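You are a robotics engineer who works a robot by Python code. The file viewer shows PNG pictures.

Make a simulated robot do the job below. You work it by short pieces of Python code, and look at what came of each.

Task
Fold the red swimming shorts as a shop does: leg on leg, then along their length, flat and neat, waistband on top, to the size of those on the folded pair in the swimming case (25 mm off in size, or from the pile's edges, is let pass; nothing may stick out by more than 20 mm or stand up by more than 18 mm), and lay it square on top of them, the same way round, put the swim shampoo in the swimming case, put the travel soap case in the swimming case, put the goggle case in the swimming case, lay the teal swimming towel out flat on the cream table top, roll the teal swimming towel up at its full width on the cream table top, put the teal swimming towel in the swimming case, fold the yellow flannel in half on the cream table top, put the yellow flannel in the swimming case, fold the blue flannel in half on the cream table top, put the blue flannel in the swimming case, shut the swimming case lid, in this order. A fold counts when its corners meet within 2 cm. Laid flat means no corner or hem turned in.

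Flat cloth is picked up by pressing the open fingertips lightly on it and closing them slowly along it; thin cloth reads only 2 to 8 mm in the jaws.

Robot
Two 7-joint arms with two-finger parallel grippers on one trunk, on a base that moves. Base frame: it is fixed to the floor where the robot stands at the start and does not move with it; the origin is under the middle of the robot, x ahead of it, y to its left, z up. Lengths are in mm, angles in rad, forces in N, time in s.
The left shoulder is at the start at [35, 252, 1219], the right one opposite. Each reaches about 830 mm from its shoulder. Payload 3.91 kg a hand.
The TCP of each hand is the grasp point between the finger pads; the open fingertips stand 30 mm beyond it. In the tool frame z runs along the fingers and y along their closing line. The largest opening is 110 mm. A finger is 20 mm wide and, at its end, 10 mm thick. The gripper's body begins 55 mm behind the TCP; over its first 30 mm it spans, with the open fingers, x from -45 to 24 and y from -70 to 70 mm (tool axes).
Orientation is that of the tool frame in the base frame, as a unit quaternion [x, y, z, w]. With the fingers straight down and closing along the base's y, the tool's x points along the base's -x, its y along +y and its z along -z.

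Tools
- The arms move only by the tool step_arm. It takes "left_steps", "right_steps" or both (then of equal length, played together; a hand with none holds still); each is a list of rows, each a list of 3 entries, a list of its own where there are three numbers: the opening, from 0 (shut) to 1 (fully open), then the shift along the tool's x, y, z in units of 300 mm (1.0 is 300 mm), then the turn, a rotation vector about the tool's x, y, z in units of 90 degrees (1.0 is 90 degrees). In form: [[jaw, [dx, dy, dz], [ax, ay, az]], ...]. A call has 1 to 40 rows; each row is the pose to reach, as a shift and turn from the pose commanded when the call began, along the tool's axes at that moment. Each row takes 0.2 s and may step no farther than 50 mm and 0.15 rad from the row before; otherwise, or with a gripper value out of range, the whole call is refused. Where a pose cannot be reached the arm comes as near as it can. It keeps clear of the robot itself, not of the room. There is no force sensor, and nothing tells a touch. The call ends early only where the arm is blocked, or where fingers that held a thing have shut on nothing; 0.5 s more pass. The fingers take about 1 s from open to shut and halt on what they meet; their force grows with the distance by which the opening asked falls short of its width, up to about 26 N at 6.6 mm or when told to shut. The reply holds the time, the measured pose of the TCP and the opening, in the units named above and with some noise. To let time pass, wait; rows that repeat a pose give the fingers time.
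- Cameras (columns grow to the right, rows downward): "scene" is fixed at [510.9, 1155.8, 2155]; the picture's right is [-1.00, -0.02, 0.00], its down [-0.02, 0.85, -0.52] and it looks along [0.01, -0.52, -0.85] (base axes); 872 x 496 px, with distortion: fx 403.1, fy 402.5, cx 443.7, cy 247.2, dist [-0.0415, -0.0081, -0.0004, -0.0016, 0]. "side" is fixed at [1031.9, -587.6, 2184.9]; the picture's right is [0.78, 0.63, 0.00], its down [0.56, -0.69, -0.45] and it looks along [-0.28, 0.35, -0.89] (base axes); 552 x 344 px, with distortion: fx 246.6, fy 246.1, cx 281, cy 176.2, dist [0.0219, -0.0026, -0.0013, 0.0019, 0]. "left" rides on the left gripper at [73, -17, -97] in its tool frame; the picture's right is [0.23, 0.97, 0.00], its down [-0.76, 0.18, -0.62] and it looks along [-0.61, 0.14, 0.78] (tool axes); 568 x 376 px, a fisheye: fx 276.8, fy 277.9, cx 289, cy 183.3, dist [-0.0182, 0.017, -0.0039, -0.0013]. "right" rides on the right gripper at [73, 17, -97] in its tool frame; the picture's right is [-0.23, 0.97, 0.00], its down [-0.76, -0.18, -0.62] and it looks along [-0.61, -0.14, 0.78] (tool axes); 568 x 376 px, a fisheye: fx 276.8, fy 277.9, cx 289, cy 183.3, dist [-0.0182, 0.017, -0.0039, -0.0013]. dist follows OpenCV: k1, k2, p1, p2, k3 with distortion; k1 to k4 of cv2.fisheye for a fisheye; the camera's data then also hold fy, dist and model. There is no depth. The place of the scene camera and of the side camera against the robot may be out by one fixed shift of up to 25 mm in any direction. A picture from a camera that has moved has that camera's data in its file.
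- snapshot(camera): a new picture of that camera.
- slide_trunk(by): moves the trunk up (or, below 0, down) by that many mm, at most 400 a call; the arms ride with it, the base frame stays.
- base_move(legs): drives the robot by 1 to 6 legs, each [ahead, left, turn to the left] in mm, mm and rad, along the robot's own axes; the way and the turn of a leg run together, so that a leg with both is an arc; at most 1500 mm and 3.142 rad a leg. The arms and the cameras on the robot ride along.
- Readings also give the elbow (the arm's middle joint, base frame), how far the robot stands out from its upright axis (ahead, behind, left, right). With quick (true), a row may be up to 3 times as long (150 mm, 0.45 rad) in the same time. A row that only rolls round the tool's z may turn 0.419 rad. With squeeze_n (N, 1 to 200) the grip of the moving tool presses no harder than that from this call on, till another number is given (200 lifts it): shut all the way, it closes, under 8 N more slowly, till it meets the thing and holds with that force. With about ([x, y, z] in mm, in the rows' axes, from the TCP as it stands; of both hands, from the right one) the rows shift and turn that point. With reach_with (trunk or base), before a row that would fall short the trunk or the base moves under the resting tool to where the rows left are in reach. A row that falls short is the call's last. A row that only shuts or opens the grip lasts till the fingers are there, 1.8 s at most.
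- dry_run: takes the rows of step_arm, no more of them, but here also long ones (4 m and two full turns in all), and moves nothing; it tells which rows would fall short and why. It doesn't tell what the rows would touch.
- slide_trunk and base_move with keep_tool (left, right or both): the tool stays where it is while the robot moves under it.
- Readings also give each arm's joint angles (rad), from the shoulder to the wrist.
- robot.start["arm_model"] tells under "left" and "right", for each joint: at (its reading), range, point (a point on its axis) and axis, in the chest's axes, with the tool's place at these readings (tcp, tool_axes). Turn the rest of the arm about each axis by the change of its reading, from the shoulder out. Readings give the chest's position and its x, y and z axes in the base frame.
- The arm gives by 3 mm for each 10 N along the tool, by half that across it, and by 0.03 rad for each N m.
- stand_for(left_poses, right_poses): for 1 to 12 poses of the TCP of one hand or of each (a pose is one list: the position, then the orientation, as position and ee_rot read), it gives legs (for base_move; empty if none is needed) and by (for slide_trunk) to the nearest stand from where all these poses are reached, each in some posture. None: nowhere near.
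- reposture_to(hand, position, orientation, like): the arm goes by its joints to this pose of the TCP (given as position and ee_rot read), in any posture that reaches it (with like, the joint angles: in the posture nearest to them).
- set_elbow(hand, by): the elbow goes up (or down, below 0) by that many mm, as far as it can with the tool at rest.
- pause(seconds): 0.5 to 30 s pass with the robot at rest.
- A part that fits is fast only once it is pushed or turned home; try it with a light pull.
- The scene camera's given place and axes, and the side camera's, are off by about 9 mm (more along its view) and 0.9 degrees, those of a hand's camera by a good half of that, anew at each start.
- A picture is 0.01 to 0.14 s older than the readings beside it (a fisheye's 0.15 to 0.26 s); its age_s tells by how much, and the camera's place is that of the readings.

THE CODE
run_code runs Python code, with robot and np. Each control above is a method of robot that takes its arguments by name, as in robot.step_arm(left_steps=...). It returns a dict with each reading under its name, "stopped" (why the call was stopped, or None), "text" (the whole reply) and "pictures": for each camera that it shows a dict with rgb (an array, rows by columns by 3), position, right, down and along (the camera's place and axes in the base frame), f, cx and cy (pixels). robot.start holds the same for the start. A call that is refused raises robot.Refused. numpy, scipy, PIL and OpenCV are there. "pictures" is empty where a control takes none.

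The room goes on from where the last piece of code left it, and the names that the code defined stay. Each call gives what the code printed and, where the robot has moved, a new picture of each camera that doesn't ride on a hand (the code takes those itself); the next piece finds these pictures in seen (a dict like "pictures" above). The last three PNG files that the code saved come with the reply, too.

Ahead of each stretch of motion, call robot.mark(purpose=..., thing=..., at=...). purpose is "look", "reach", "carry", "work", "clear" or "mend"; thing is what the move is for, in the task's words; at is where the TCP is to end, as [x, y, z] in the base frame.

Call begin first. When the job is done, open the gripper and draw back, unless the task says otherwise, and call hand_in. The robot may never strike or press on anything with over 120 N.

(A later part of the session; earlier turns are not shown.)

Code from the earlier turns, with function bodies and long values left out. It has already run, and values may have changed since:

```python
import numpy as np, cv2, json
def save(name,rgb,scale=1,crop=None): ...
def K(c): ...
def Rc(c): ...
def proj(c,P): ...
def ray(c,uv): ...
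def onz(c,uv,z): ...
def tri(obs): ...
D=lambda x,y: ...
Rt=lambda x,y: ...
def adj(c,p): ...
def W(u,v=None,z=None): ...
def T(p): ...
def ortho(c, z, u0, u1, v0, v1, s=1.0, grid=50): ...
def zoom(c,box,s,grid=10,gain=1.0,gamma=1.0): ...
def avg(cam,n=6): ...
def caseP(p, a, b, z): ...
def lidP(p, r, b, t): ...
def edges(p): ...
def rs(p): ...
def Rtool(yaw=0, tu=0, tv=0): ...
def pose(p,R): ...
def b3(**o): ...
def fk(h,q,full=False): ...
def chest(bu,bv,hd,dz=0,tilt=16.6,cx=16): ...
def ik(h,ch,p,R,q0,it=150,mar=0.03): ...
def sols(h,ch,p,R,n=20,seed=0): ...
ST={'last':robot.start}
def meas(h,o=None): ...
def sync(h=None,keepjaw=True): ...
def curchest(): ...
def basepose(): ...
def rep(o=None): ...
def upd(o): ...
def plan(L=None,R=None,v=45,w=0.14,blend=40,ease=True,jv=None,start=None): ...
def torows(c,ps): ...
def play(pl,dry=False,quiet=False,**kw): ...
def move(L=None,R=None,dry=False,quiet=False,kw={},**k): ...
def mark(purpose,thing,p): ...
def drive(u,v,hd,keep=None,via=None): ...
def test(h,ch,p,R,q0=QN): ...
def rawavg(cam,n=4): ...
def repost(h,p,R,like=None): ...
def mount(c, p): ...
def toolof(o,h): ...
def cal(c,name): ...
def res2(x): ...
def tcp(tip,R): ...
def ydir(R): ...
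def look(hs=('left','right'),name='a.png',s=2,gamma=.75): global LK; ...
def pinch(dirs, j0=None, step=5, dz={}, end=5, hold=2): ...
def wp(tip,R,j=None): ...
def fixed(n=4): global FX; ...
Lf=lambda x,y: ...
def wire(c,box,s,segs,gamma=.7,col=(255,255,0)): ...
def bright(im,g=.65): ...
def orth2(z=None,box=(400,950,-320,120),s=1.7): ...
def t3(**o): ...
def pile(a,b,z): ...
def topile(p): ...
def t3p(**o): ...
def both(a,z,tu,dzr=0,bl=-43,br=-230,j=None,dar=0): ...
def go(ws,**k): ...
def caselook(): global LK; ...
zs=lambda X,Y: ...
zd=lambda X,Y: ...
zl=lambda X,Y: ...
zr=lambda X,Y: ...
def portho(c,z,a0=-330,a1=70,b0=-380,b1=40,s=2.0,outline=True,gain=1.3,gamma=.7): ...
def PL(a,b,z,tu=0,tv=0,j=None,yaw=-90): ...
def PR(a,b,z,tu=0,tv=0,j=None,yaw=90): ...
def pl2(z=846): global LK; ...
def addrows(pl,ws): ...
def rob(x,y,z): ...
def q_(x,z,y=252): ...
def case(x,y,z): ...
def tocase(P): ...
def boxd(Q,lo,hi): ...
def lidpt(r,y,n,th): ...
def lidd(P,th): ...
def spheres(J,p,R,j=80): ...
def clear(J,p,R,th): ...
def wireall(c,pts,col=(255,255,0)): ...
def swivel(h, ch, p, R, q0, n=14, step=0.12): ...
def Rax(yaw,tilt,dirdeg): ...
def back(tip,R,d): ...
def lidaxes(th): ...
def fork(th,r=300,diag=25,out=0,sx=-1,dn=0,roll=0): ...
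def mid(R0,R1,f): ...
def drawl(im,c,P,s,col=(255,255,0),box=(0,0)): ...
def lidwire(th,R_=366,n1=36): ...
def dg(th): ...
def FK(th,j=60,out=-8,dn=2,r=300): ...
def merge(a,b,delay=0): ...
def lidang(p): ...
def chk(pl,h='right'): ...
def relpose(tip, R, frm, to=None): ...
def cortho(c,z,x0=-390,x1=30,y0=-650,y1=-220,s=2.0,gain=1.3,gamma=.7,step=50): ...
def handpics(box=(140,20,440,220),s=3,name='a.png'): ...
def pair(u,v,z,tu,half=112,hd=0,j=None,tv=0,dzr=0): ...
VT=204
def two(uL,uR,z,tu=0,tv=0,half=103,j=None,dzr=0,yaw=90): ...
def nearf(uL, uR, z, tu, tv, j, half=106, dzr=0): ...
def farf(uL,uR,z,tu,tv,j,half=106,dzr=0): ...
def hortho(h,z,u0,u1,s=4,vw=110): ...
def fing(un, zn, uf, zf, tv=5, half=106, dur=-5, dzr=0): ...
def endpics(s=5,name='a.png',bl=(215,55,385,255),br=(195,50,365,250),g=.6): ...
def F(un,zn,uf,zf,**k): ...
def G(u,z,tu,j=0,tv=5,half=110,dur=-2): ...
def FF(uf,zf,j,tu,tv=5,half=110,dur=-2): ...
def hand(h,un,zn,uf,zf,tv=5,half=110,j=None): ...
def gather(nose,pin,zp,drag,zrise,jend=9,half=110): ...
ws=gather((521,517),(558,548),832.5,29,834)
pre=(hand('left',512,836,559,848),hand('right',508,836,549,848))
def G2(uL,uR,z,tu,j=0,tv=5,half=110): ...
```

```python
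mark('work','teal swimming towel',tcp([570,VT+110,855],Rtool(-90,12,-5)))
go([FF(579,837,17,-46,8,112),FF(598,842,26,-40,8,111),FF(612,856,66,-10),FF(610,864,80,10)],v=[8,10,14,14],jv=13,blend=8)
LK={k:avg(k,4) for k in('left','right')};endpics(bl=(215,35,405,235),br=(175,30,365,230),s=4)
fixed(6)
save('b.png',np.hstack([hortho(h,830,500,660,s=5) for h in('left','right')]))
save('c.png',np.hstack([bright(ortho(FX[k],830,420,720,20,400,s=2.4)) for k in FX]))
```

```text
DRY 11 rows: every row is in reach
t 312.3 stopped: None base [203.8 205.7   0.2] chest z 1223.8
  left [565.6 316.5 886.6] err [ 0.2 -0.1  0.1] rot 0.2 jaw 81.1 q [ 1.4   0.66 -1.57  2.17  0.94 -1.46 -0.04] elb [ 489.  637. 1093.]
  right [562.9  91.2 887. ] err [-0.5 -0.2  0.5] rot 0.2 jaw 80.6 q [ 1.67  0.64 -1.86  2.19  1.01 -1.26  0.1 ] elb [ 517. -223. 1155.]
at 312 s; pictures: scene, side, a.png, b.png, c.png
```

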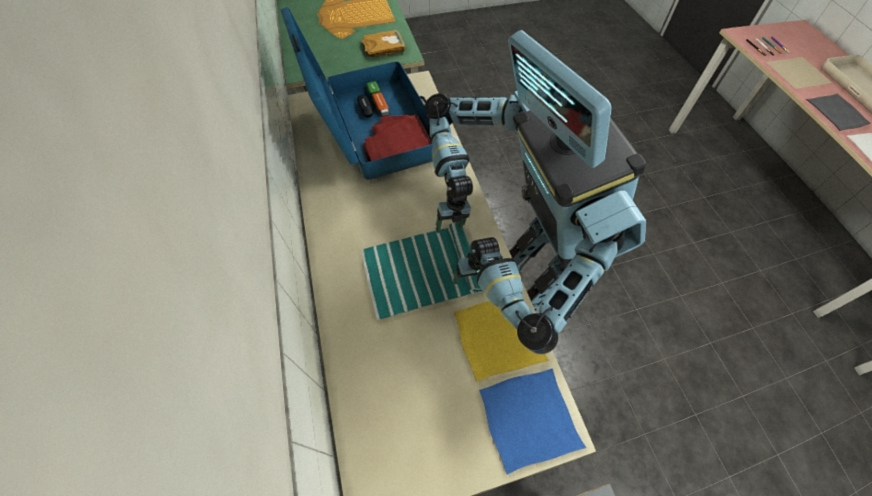

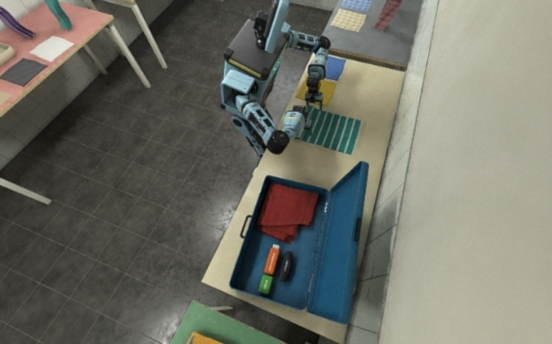

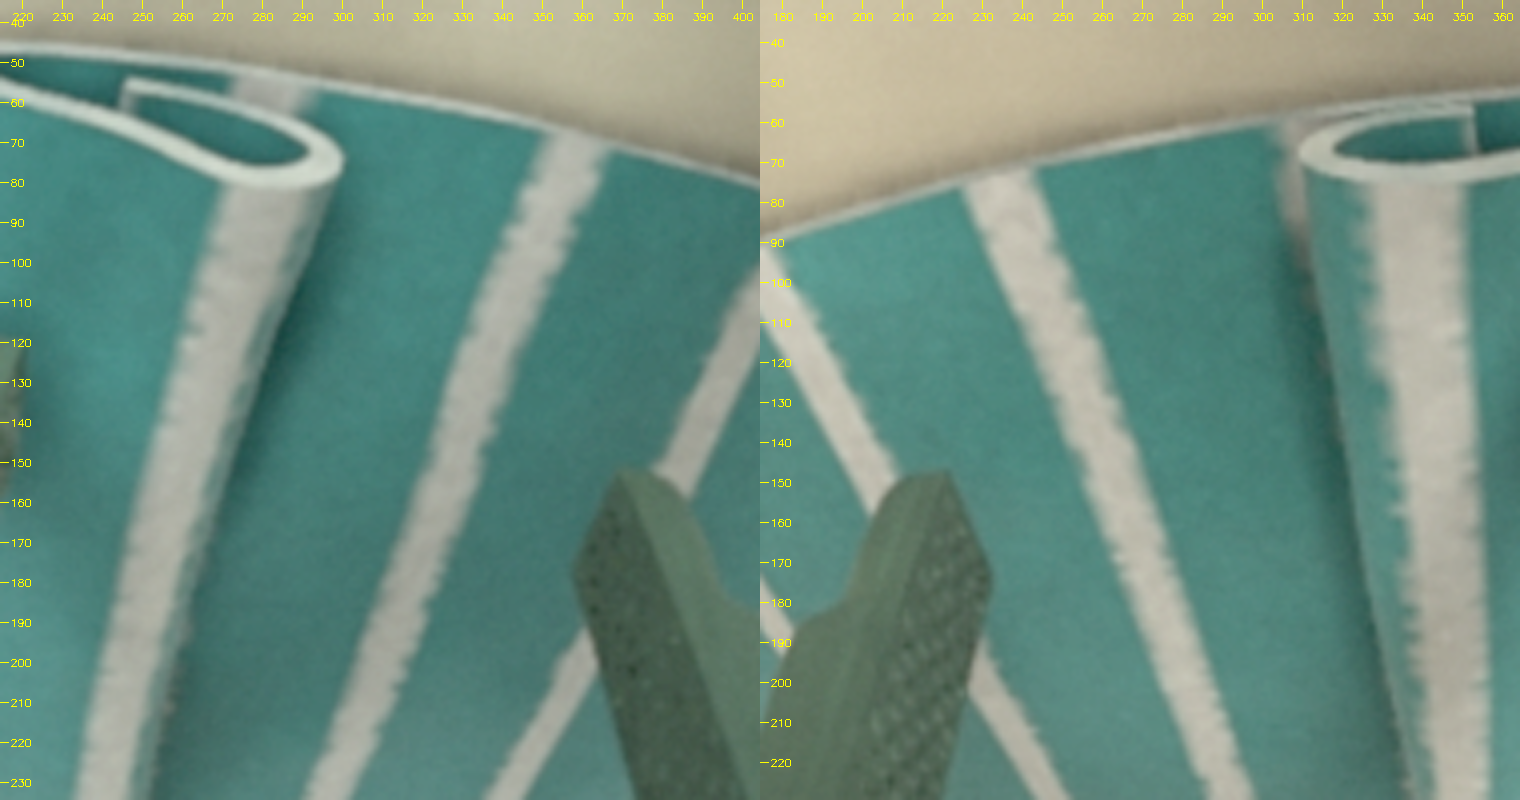

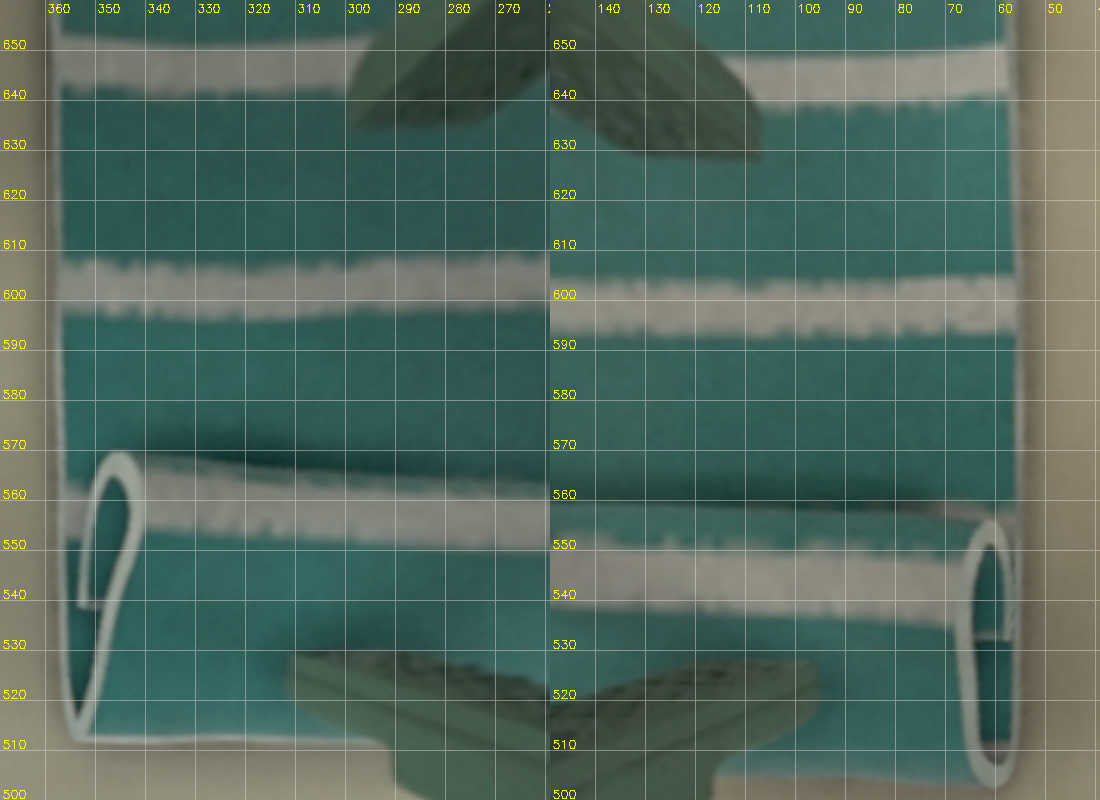

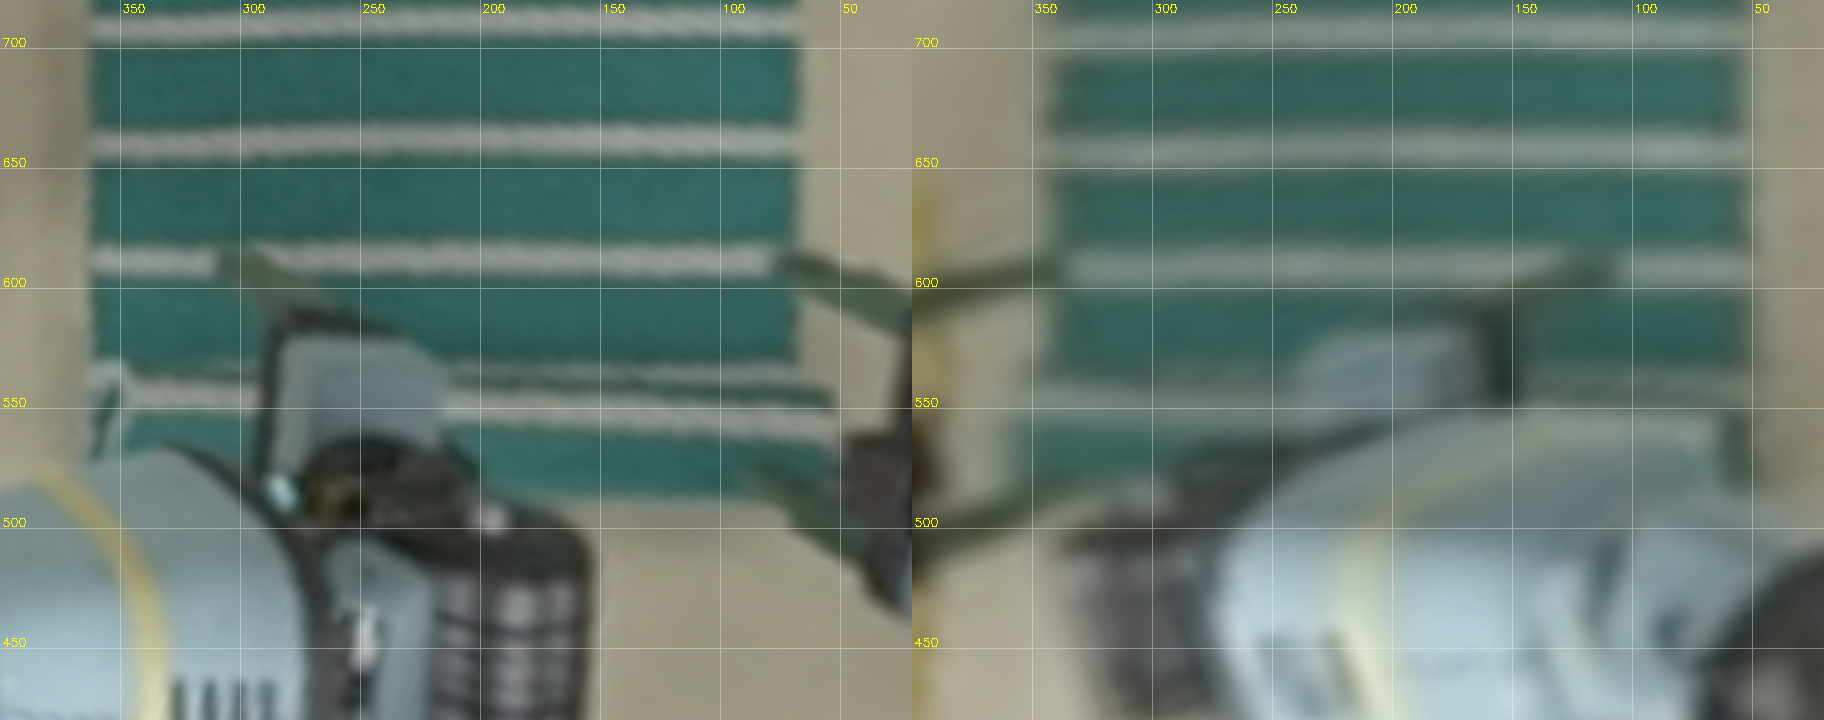

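```python
ws=gather((511,505),(540,534),830.5,0,828)
mark('work','teal swimming towel',ws[-1][0][0])
pre=(hand('left',503,846,545,854),hand('right',497,846,539,854))
go([pre]+ws+[G2(536,530,829,-8),G2(536,530,829.2,-8)],v=[16,10,6,6,6,6,5,5],jv=8,blend=3)
LK={k:avg(k,4) for k in('left','right')};endpics()
```

```text
DRY 15 rows: every row is in reach
t 315.9 stopped: None base [203.8 205.7   0.2] chest z 1224.2
  left [539.8 316.3 860. ] err [-0.4 -0.3  1.2] rot 0.1 jaw 4.3 q [ 1.37  0.63 -1.55  2.02  1.24 -1.44 -0.18] elb [ 489.  630. 1083.]
  right [534.5  91.8 861.1] err [0.3 0.4 2.3] rot 0.5 jaw 4.5 q [ 1.62  0.62 -1.85  2.06  1.34 -1.22 -0.1 ] elb [ 517. -217. 1142.]
at 316 s; pictures: scene, side, a.png
```

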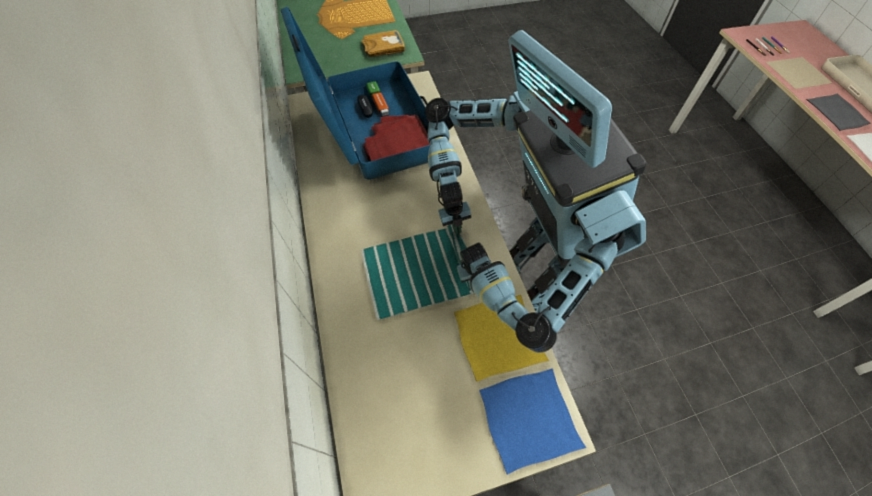

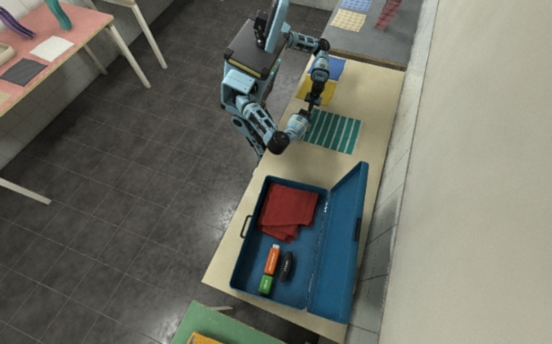

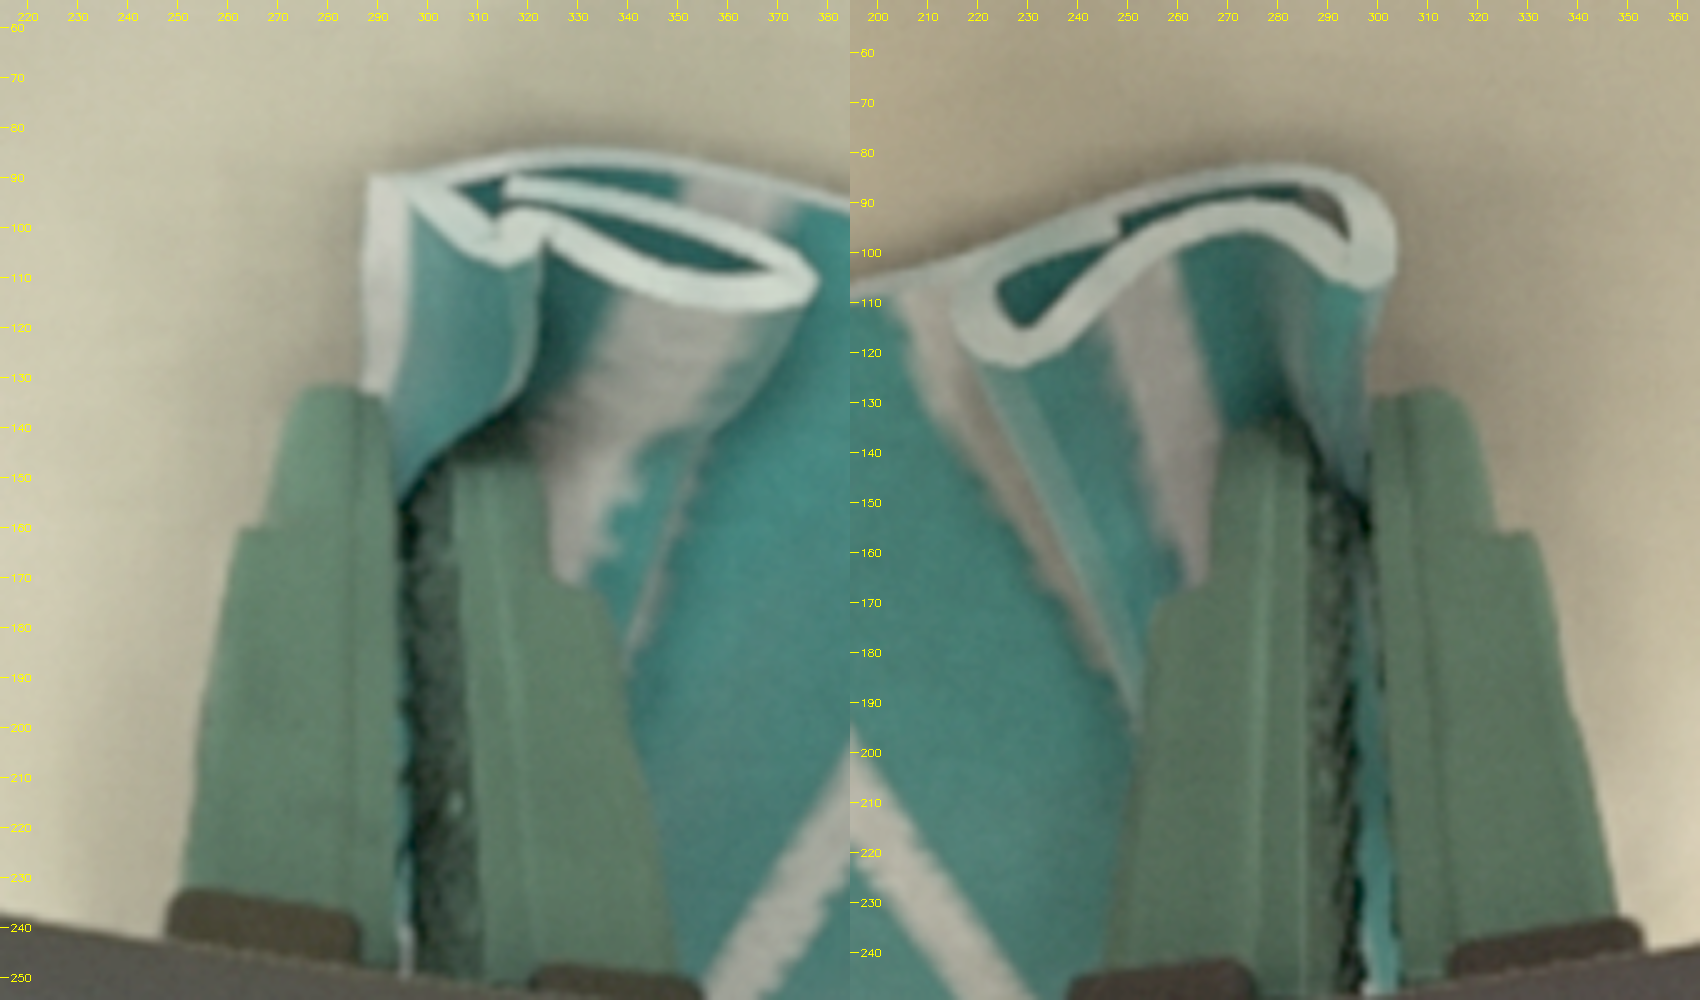

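```python
mark('work','teal swimming towel',tcp([560,VT+112,842],Rtool(-90,-46,-8)))
go([G2(515,511,838,-5),G2(462,460,842,0,half=111),G2(492,490,868,-12,half=114),G2(527,525,869,-26,half=114,tv=6),G2(550,548,857,-38,half=113,tv=8),G2(560,558,843,-46,half=112,tv=8)],v=[14,20,16,14,11,9],blend=10)
LK={k:avg(k,4) for k in('left','right')};endpics(bl=(215,35,405,235),br=(175,30,365,230),s=4)
fixed(6)
save('b.png',np.hstack([bright(ortho(FX[k],830,420,720,20,400,s=2.4)) for k in FX]))
```

```text
DRY 17 rows: every row is in reach
t 319.7 stopped: None base [203.8 205.6   0.2] chest z 1223.7
  left [581.7 319.2 864.2] err [ 0.2 -0.5  0.6] rot 0.3 jaw 4.3 q [ 1.36  0.41 -1.46  1.33  1.86 -1.76 -0.65] elb [ 516.  565. 1068.]
  right [579.7  89.  864.6] err [0.1 0.7 1. ] rot 0.3 jaw 4.0 q [ 1.53  0.43 -1.74  1.35  2.06 -1.59 -0.7 ] elb [ 536. -159. 1110.]
at 320 s; pictures: scene, side, a.png, b.png
```

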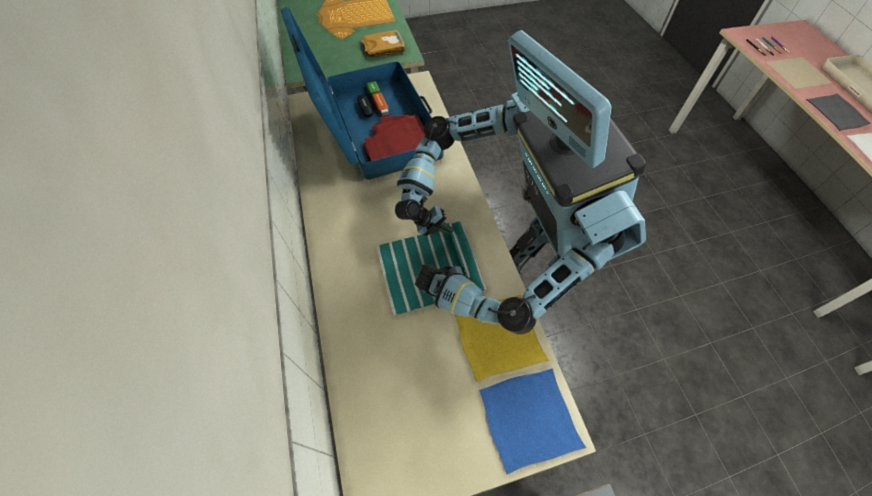

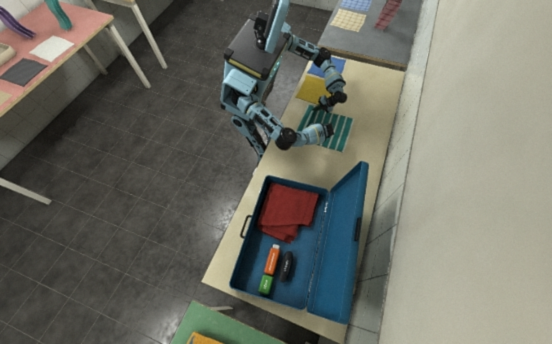

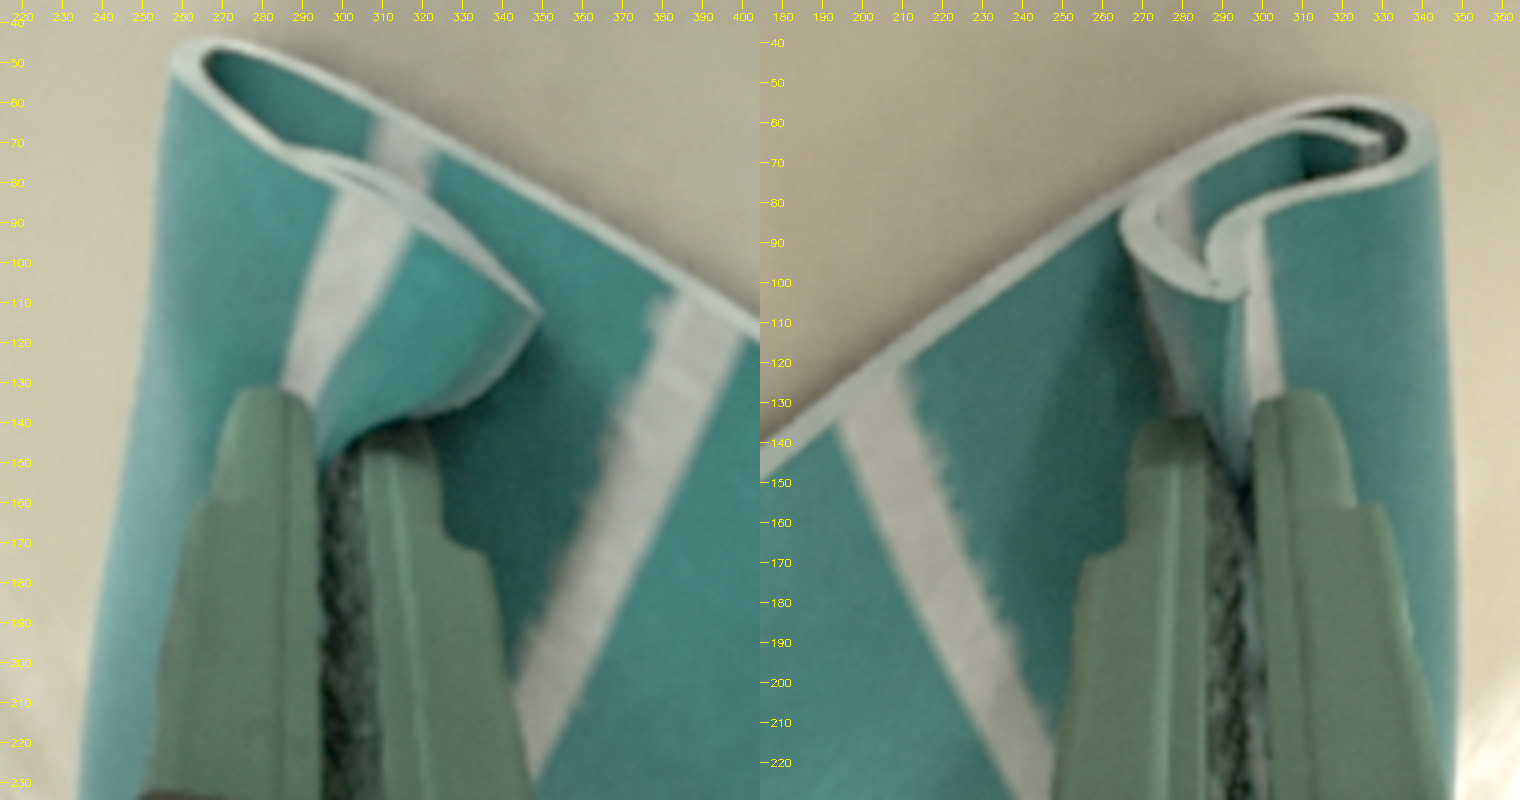

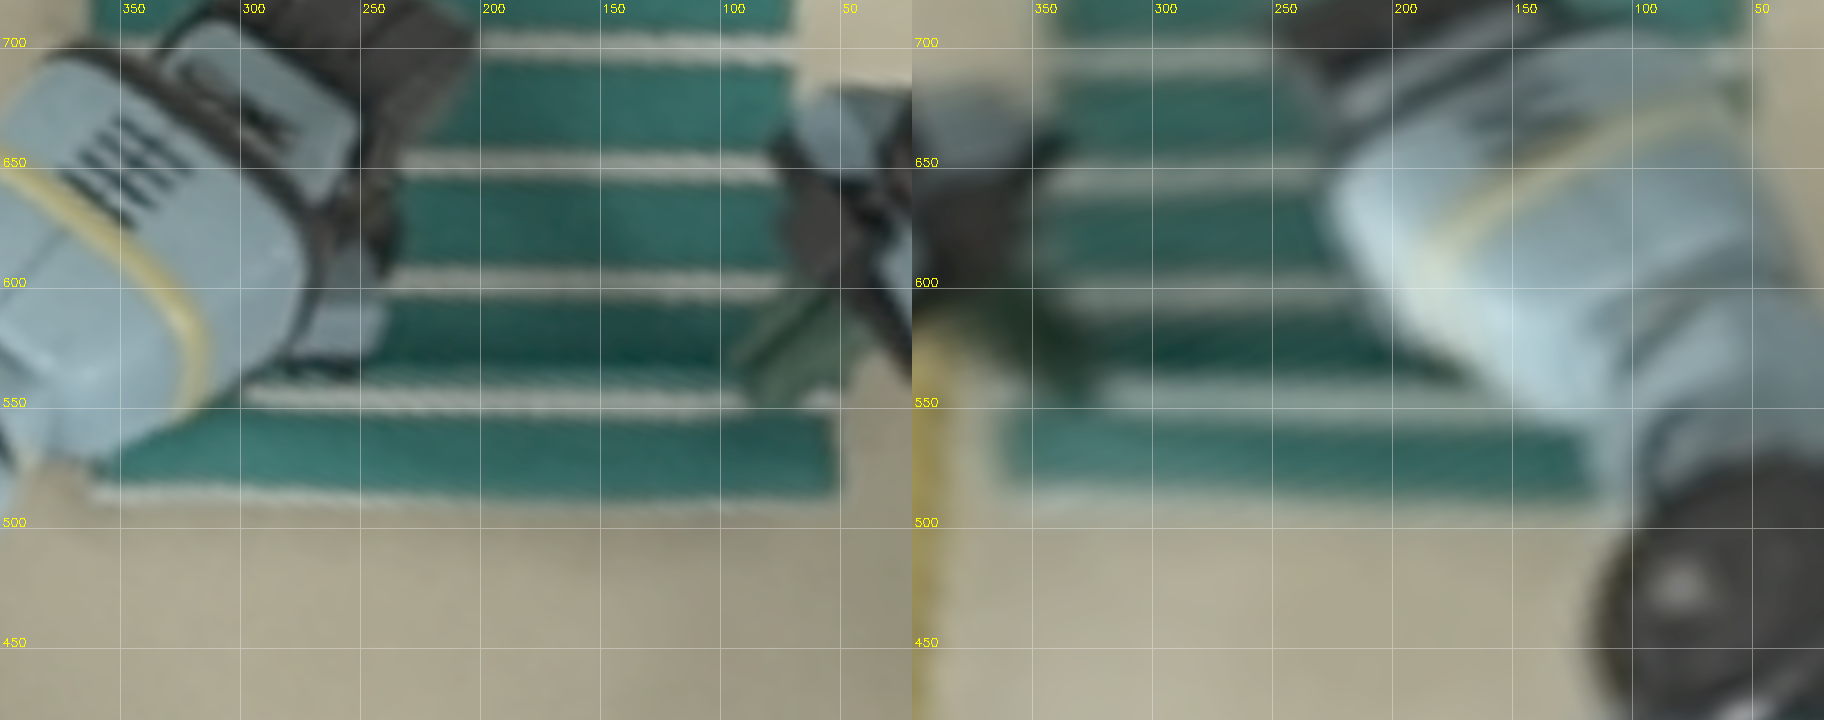

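```python
LK={k:avg(k,10) for k in('left','right')}
endpics(bl=(245,35,365,150),br=(245,35,365,150),s=7,g=.55)
fixed(10)
def fz(cam,p,r=40,s=10):
    u,v=proj(FX[cam],W(p))[0].astype(int);return zoom(FX[cam],(u-r,v-r,u+r,v+r),s,grid=10,gamma=.7,gain=1.2)
save('b.png',np.hstack([fz('scene',[540,204,830],42),fz('side',[540,204,830],42)]))
```

```text
at 320 s; pictures: a.png, b.png
```

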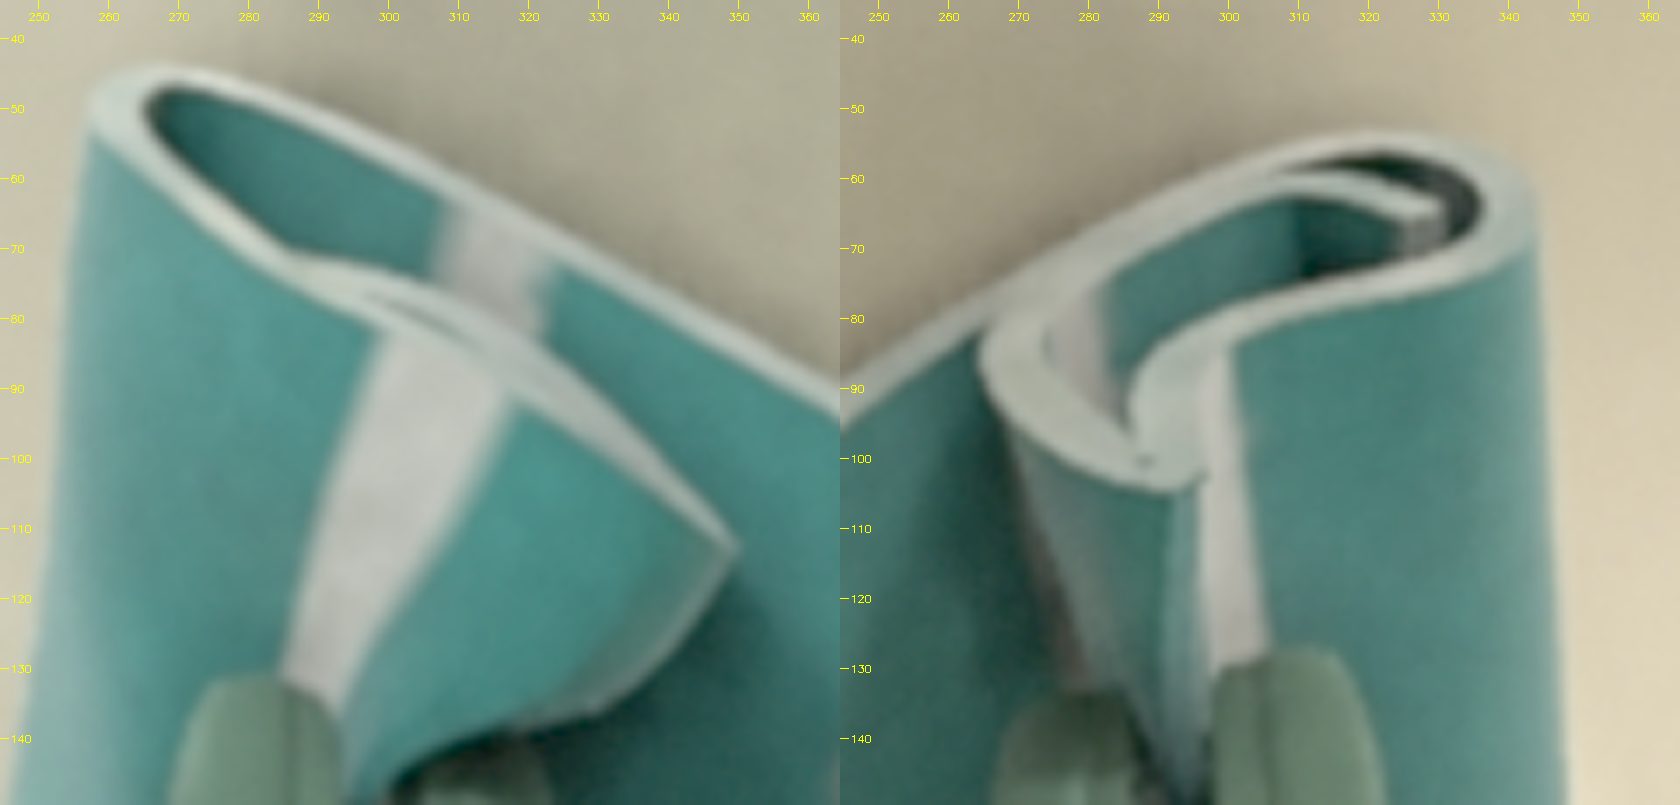

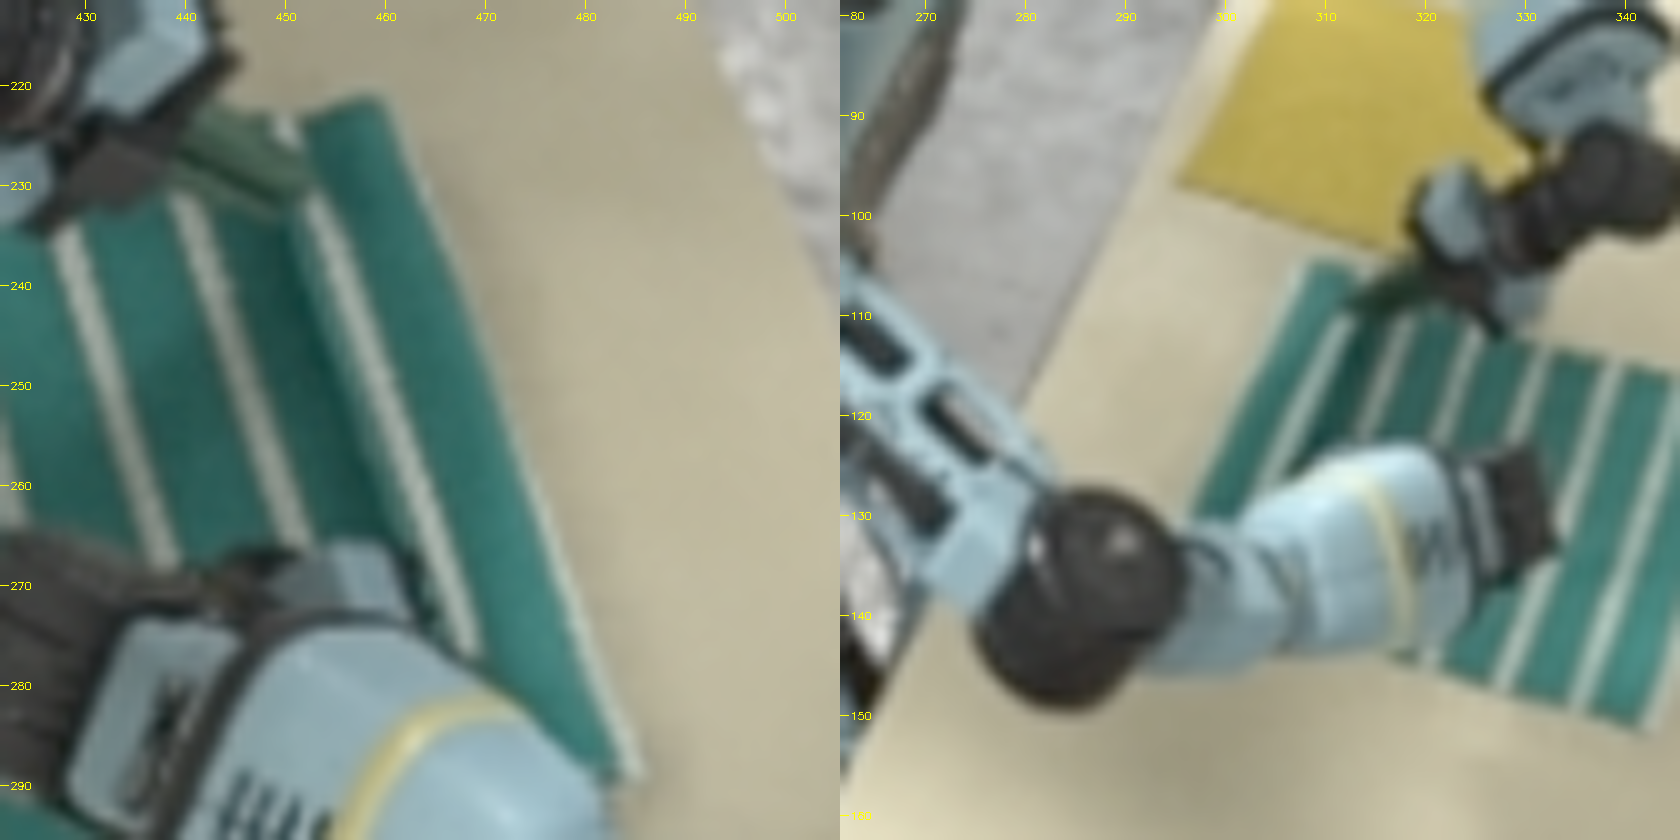

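```python
mark('work','teal swimming towel',tcp([506,VT+110,840],Rtool(-90,-20,-5)))
go([G2(506,505,840,-20,half=110)],v=14)
LK={k:avg(k,4) for k in('left','right')};endpics(bl=(215,35,405,235),br=(175,30,365,230),s=4)
fixed(6)
save('b.png',np.hstack([bright(ortho(FX[k],830,420,720,20,400,s=2.4)) for k in FX]))
```

```text
DRY 6 rows: every row is in reach
t 321.3 stopped: None base [203.8 205.7   0.2] chest z 1223.5
  left [515.8 316.6 868.7] err [-0.5  0.   0.6] rot 0.3 jaw 4.2 q [ 1.38  0.62 -1.54  1.97  1.47 -1.49 -0.24] elb [ 492.  625. 1083.]
  right [515.4  91.3 869.1] err [ 0.1 -0.1  1. ] rot 0.5 jaw 4.0 q [ 1.63  0.61 -1.85  1.99  1.6  -1.25 -0.23] elb [ 520. -214. 1143.]
at 321 s; pictures: scene, side, a.png, b.png
```

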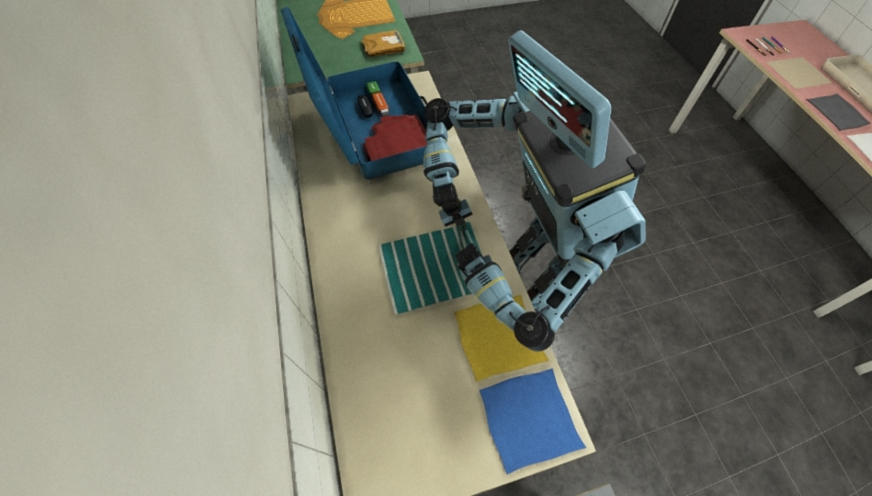

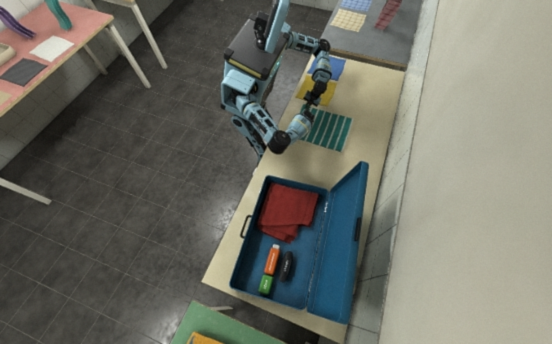

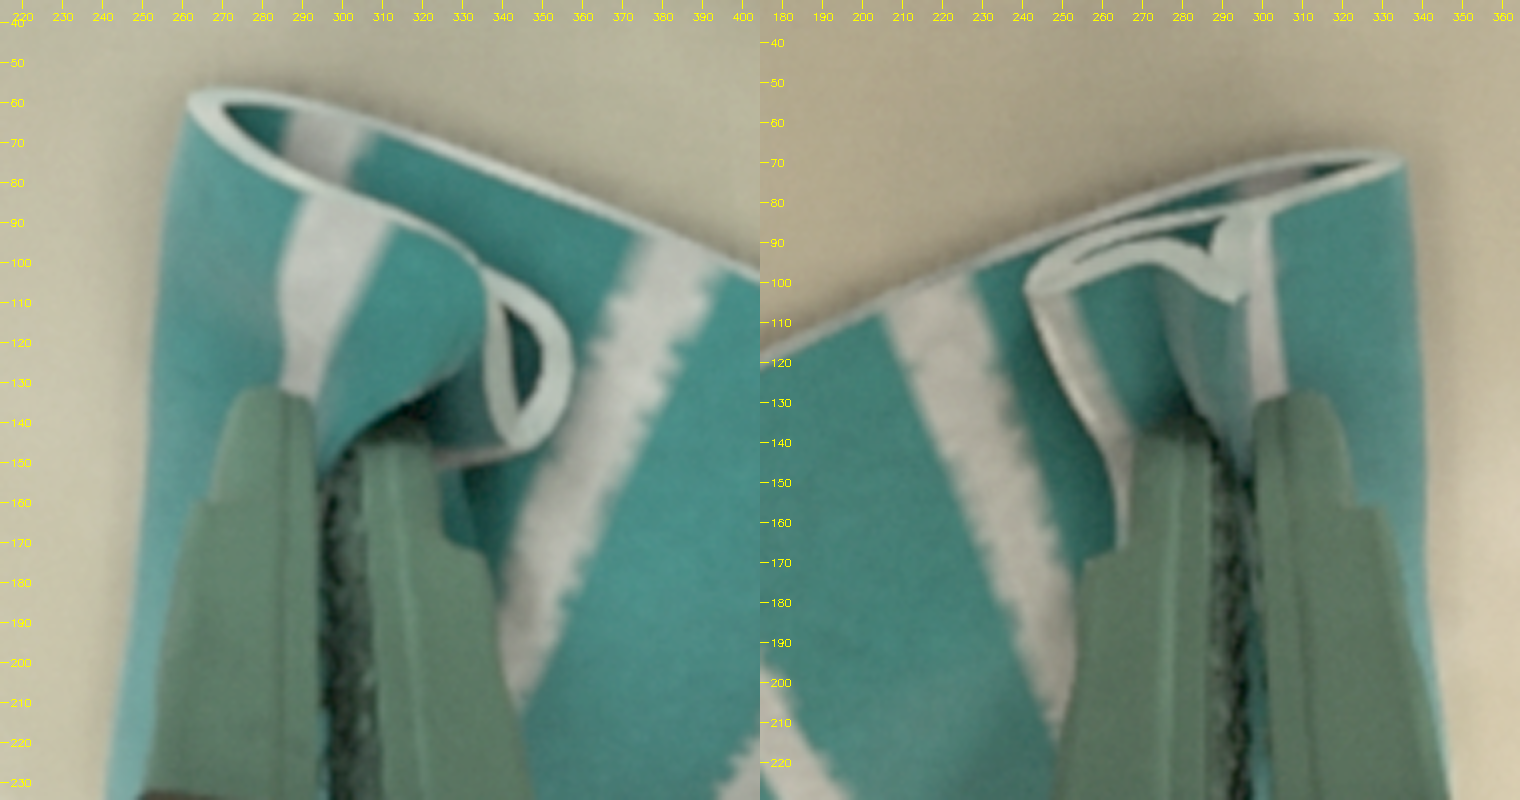

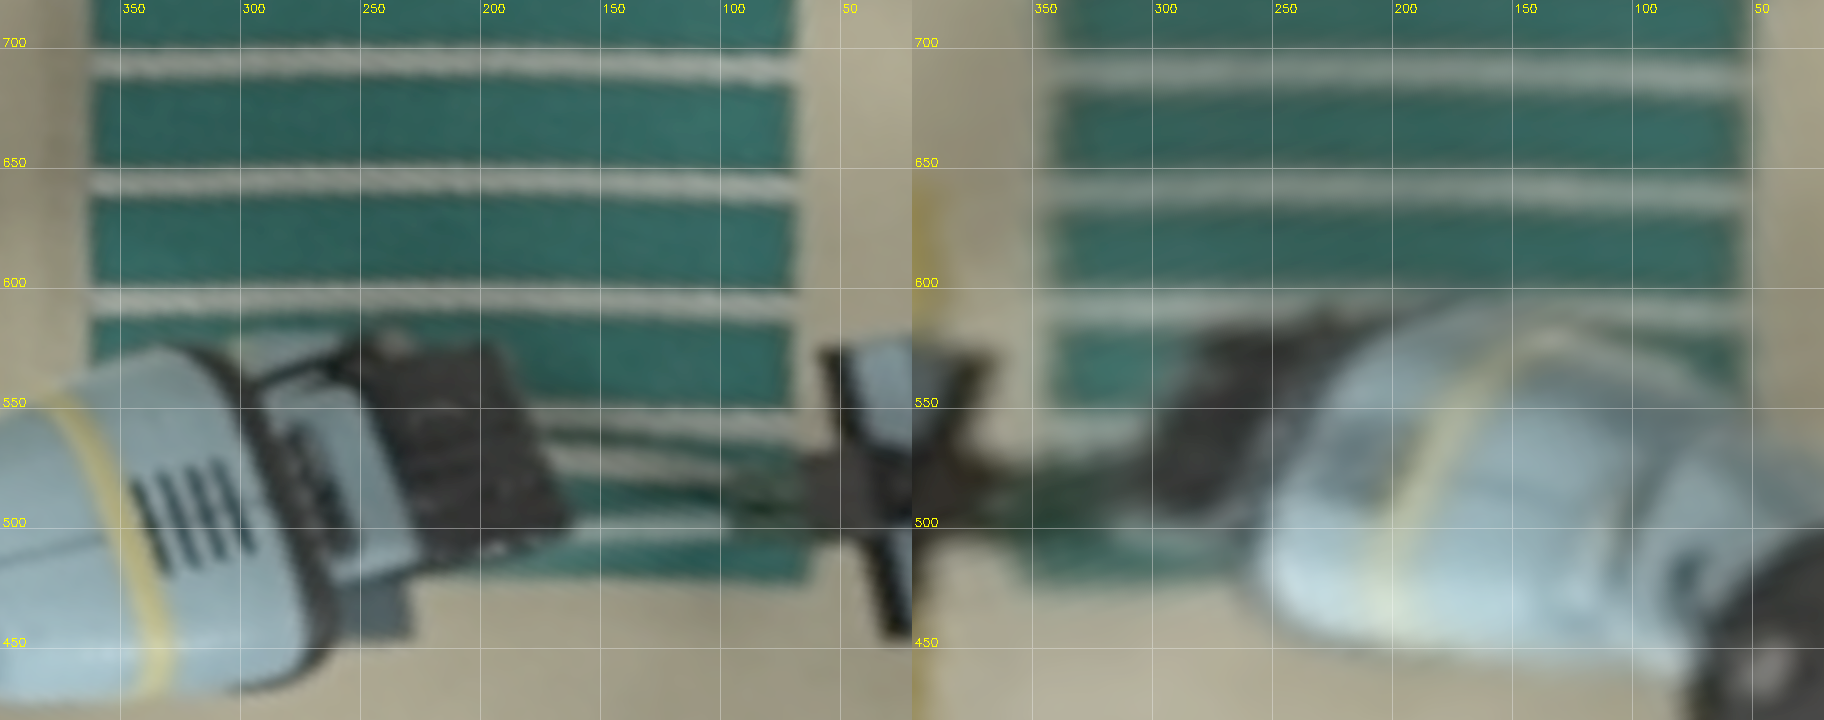

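```python
mark('work','teal swimming towel',tcp([495,VT+106,856],Rtool(-90,10,-5)))
go([G2(510,509,839,-16,j=22,half=108),G2(508,507,852,-4,j=44,half=106),G2(494,493,858,10,j=44,half=106)],v=[6,10,10],jv=11,blend=6)
LK={k:avg(k,4) for k in('left','right')};endpics(bl=(215,35,405,235),br=(175,30,365,230),s=4)
fixed(6)
save('b.png',np.hstack([hortho(h,830,440,600,s=5) for h in('left','right')]))
save('c.png',np.hstack([bright(ortho(FX[k],830,420,720,20,400,s=2.4)) for k in FX]))
```

```text
DRY 8 rows: every row is in reach
t 323.5 stopped: None base [203.8 205.7   0.2] chest z 1224.2
  left [489.3 312.6 887.4] err [ 0.5 -0.  -0. ] rot 0.3 jaw 44.2 q [ 1.38  0.65 -1.67  2.39  0.83 -1.53  0.17] elb [ 484.  636. 1084.]
  right [488.2  95.1 887.7] err [ 0.4 -0.3  0.3] rot 0.2 jaw 44.1 q [ 1.66  0.61 -1.96  2.4   0.88 -1.34  0.35] elb [ 521. -214. 1150.]
at 323 s; pictures: scene, side, a.png, b.png, c.png
```

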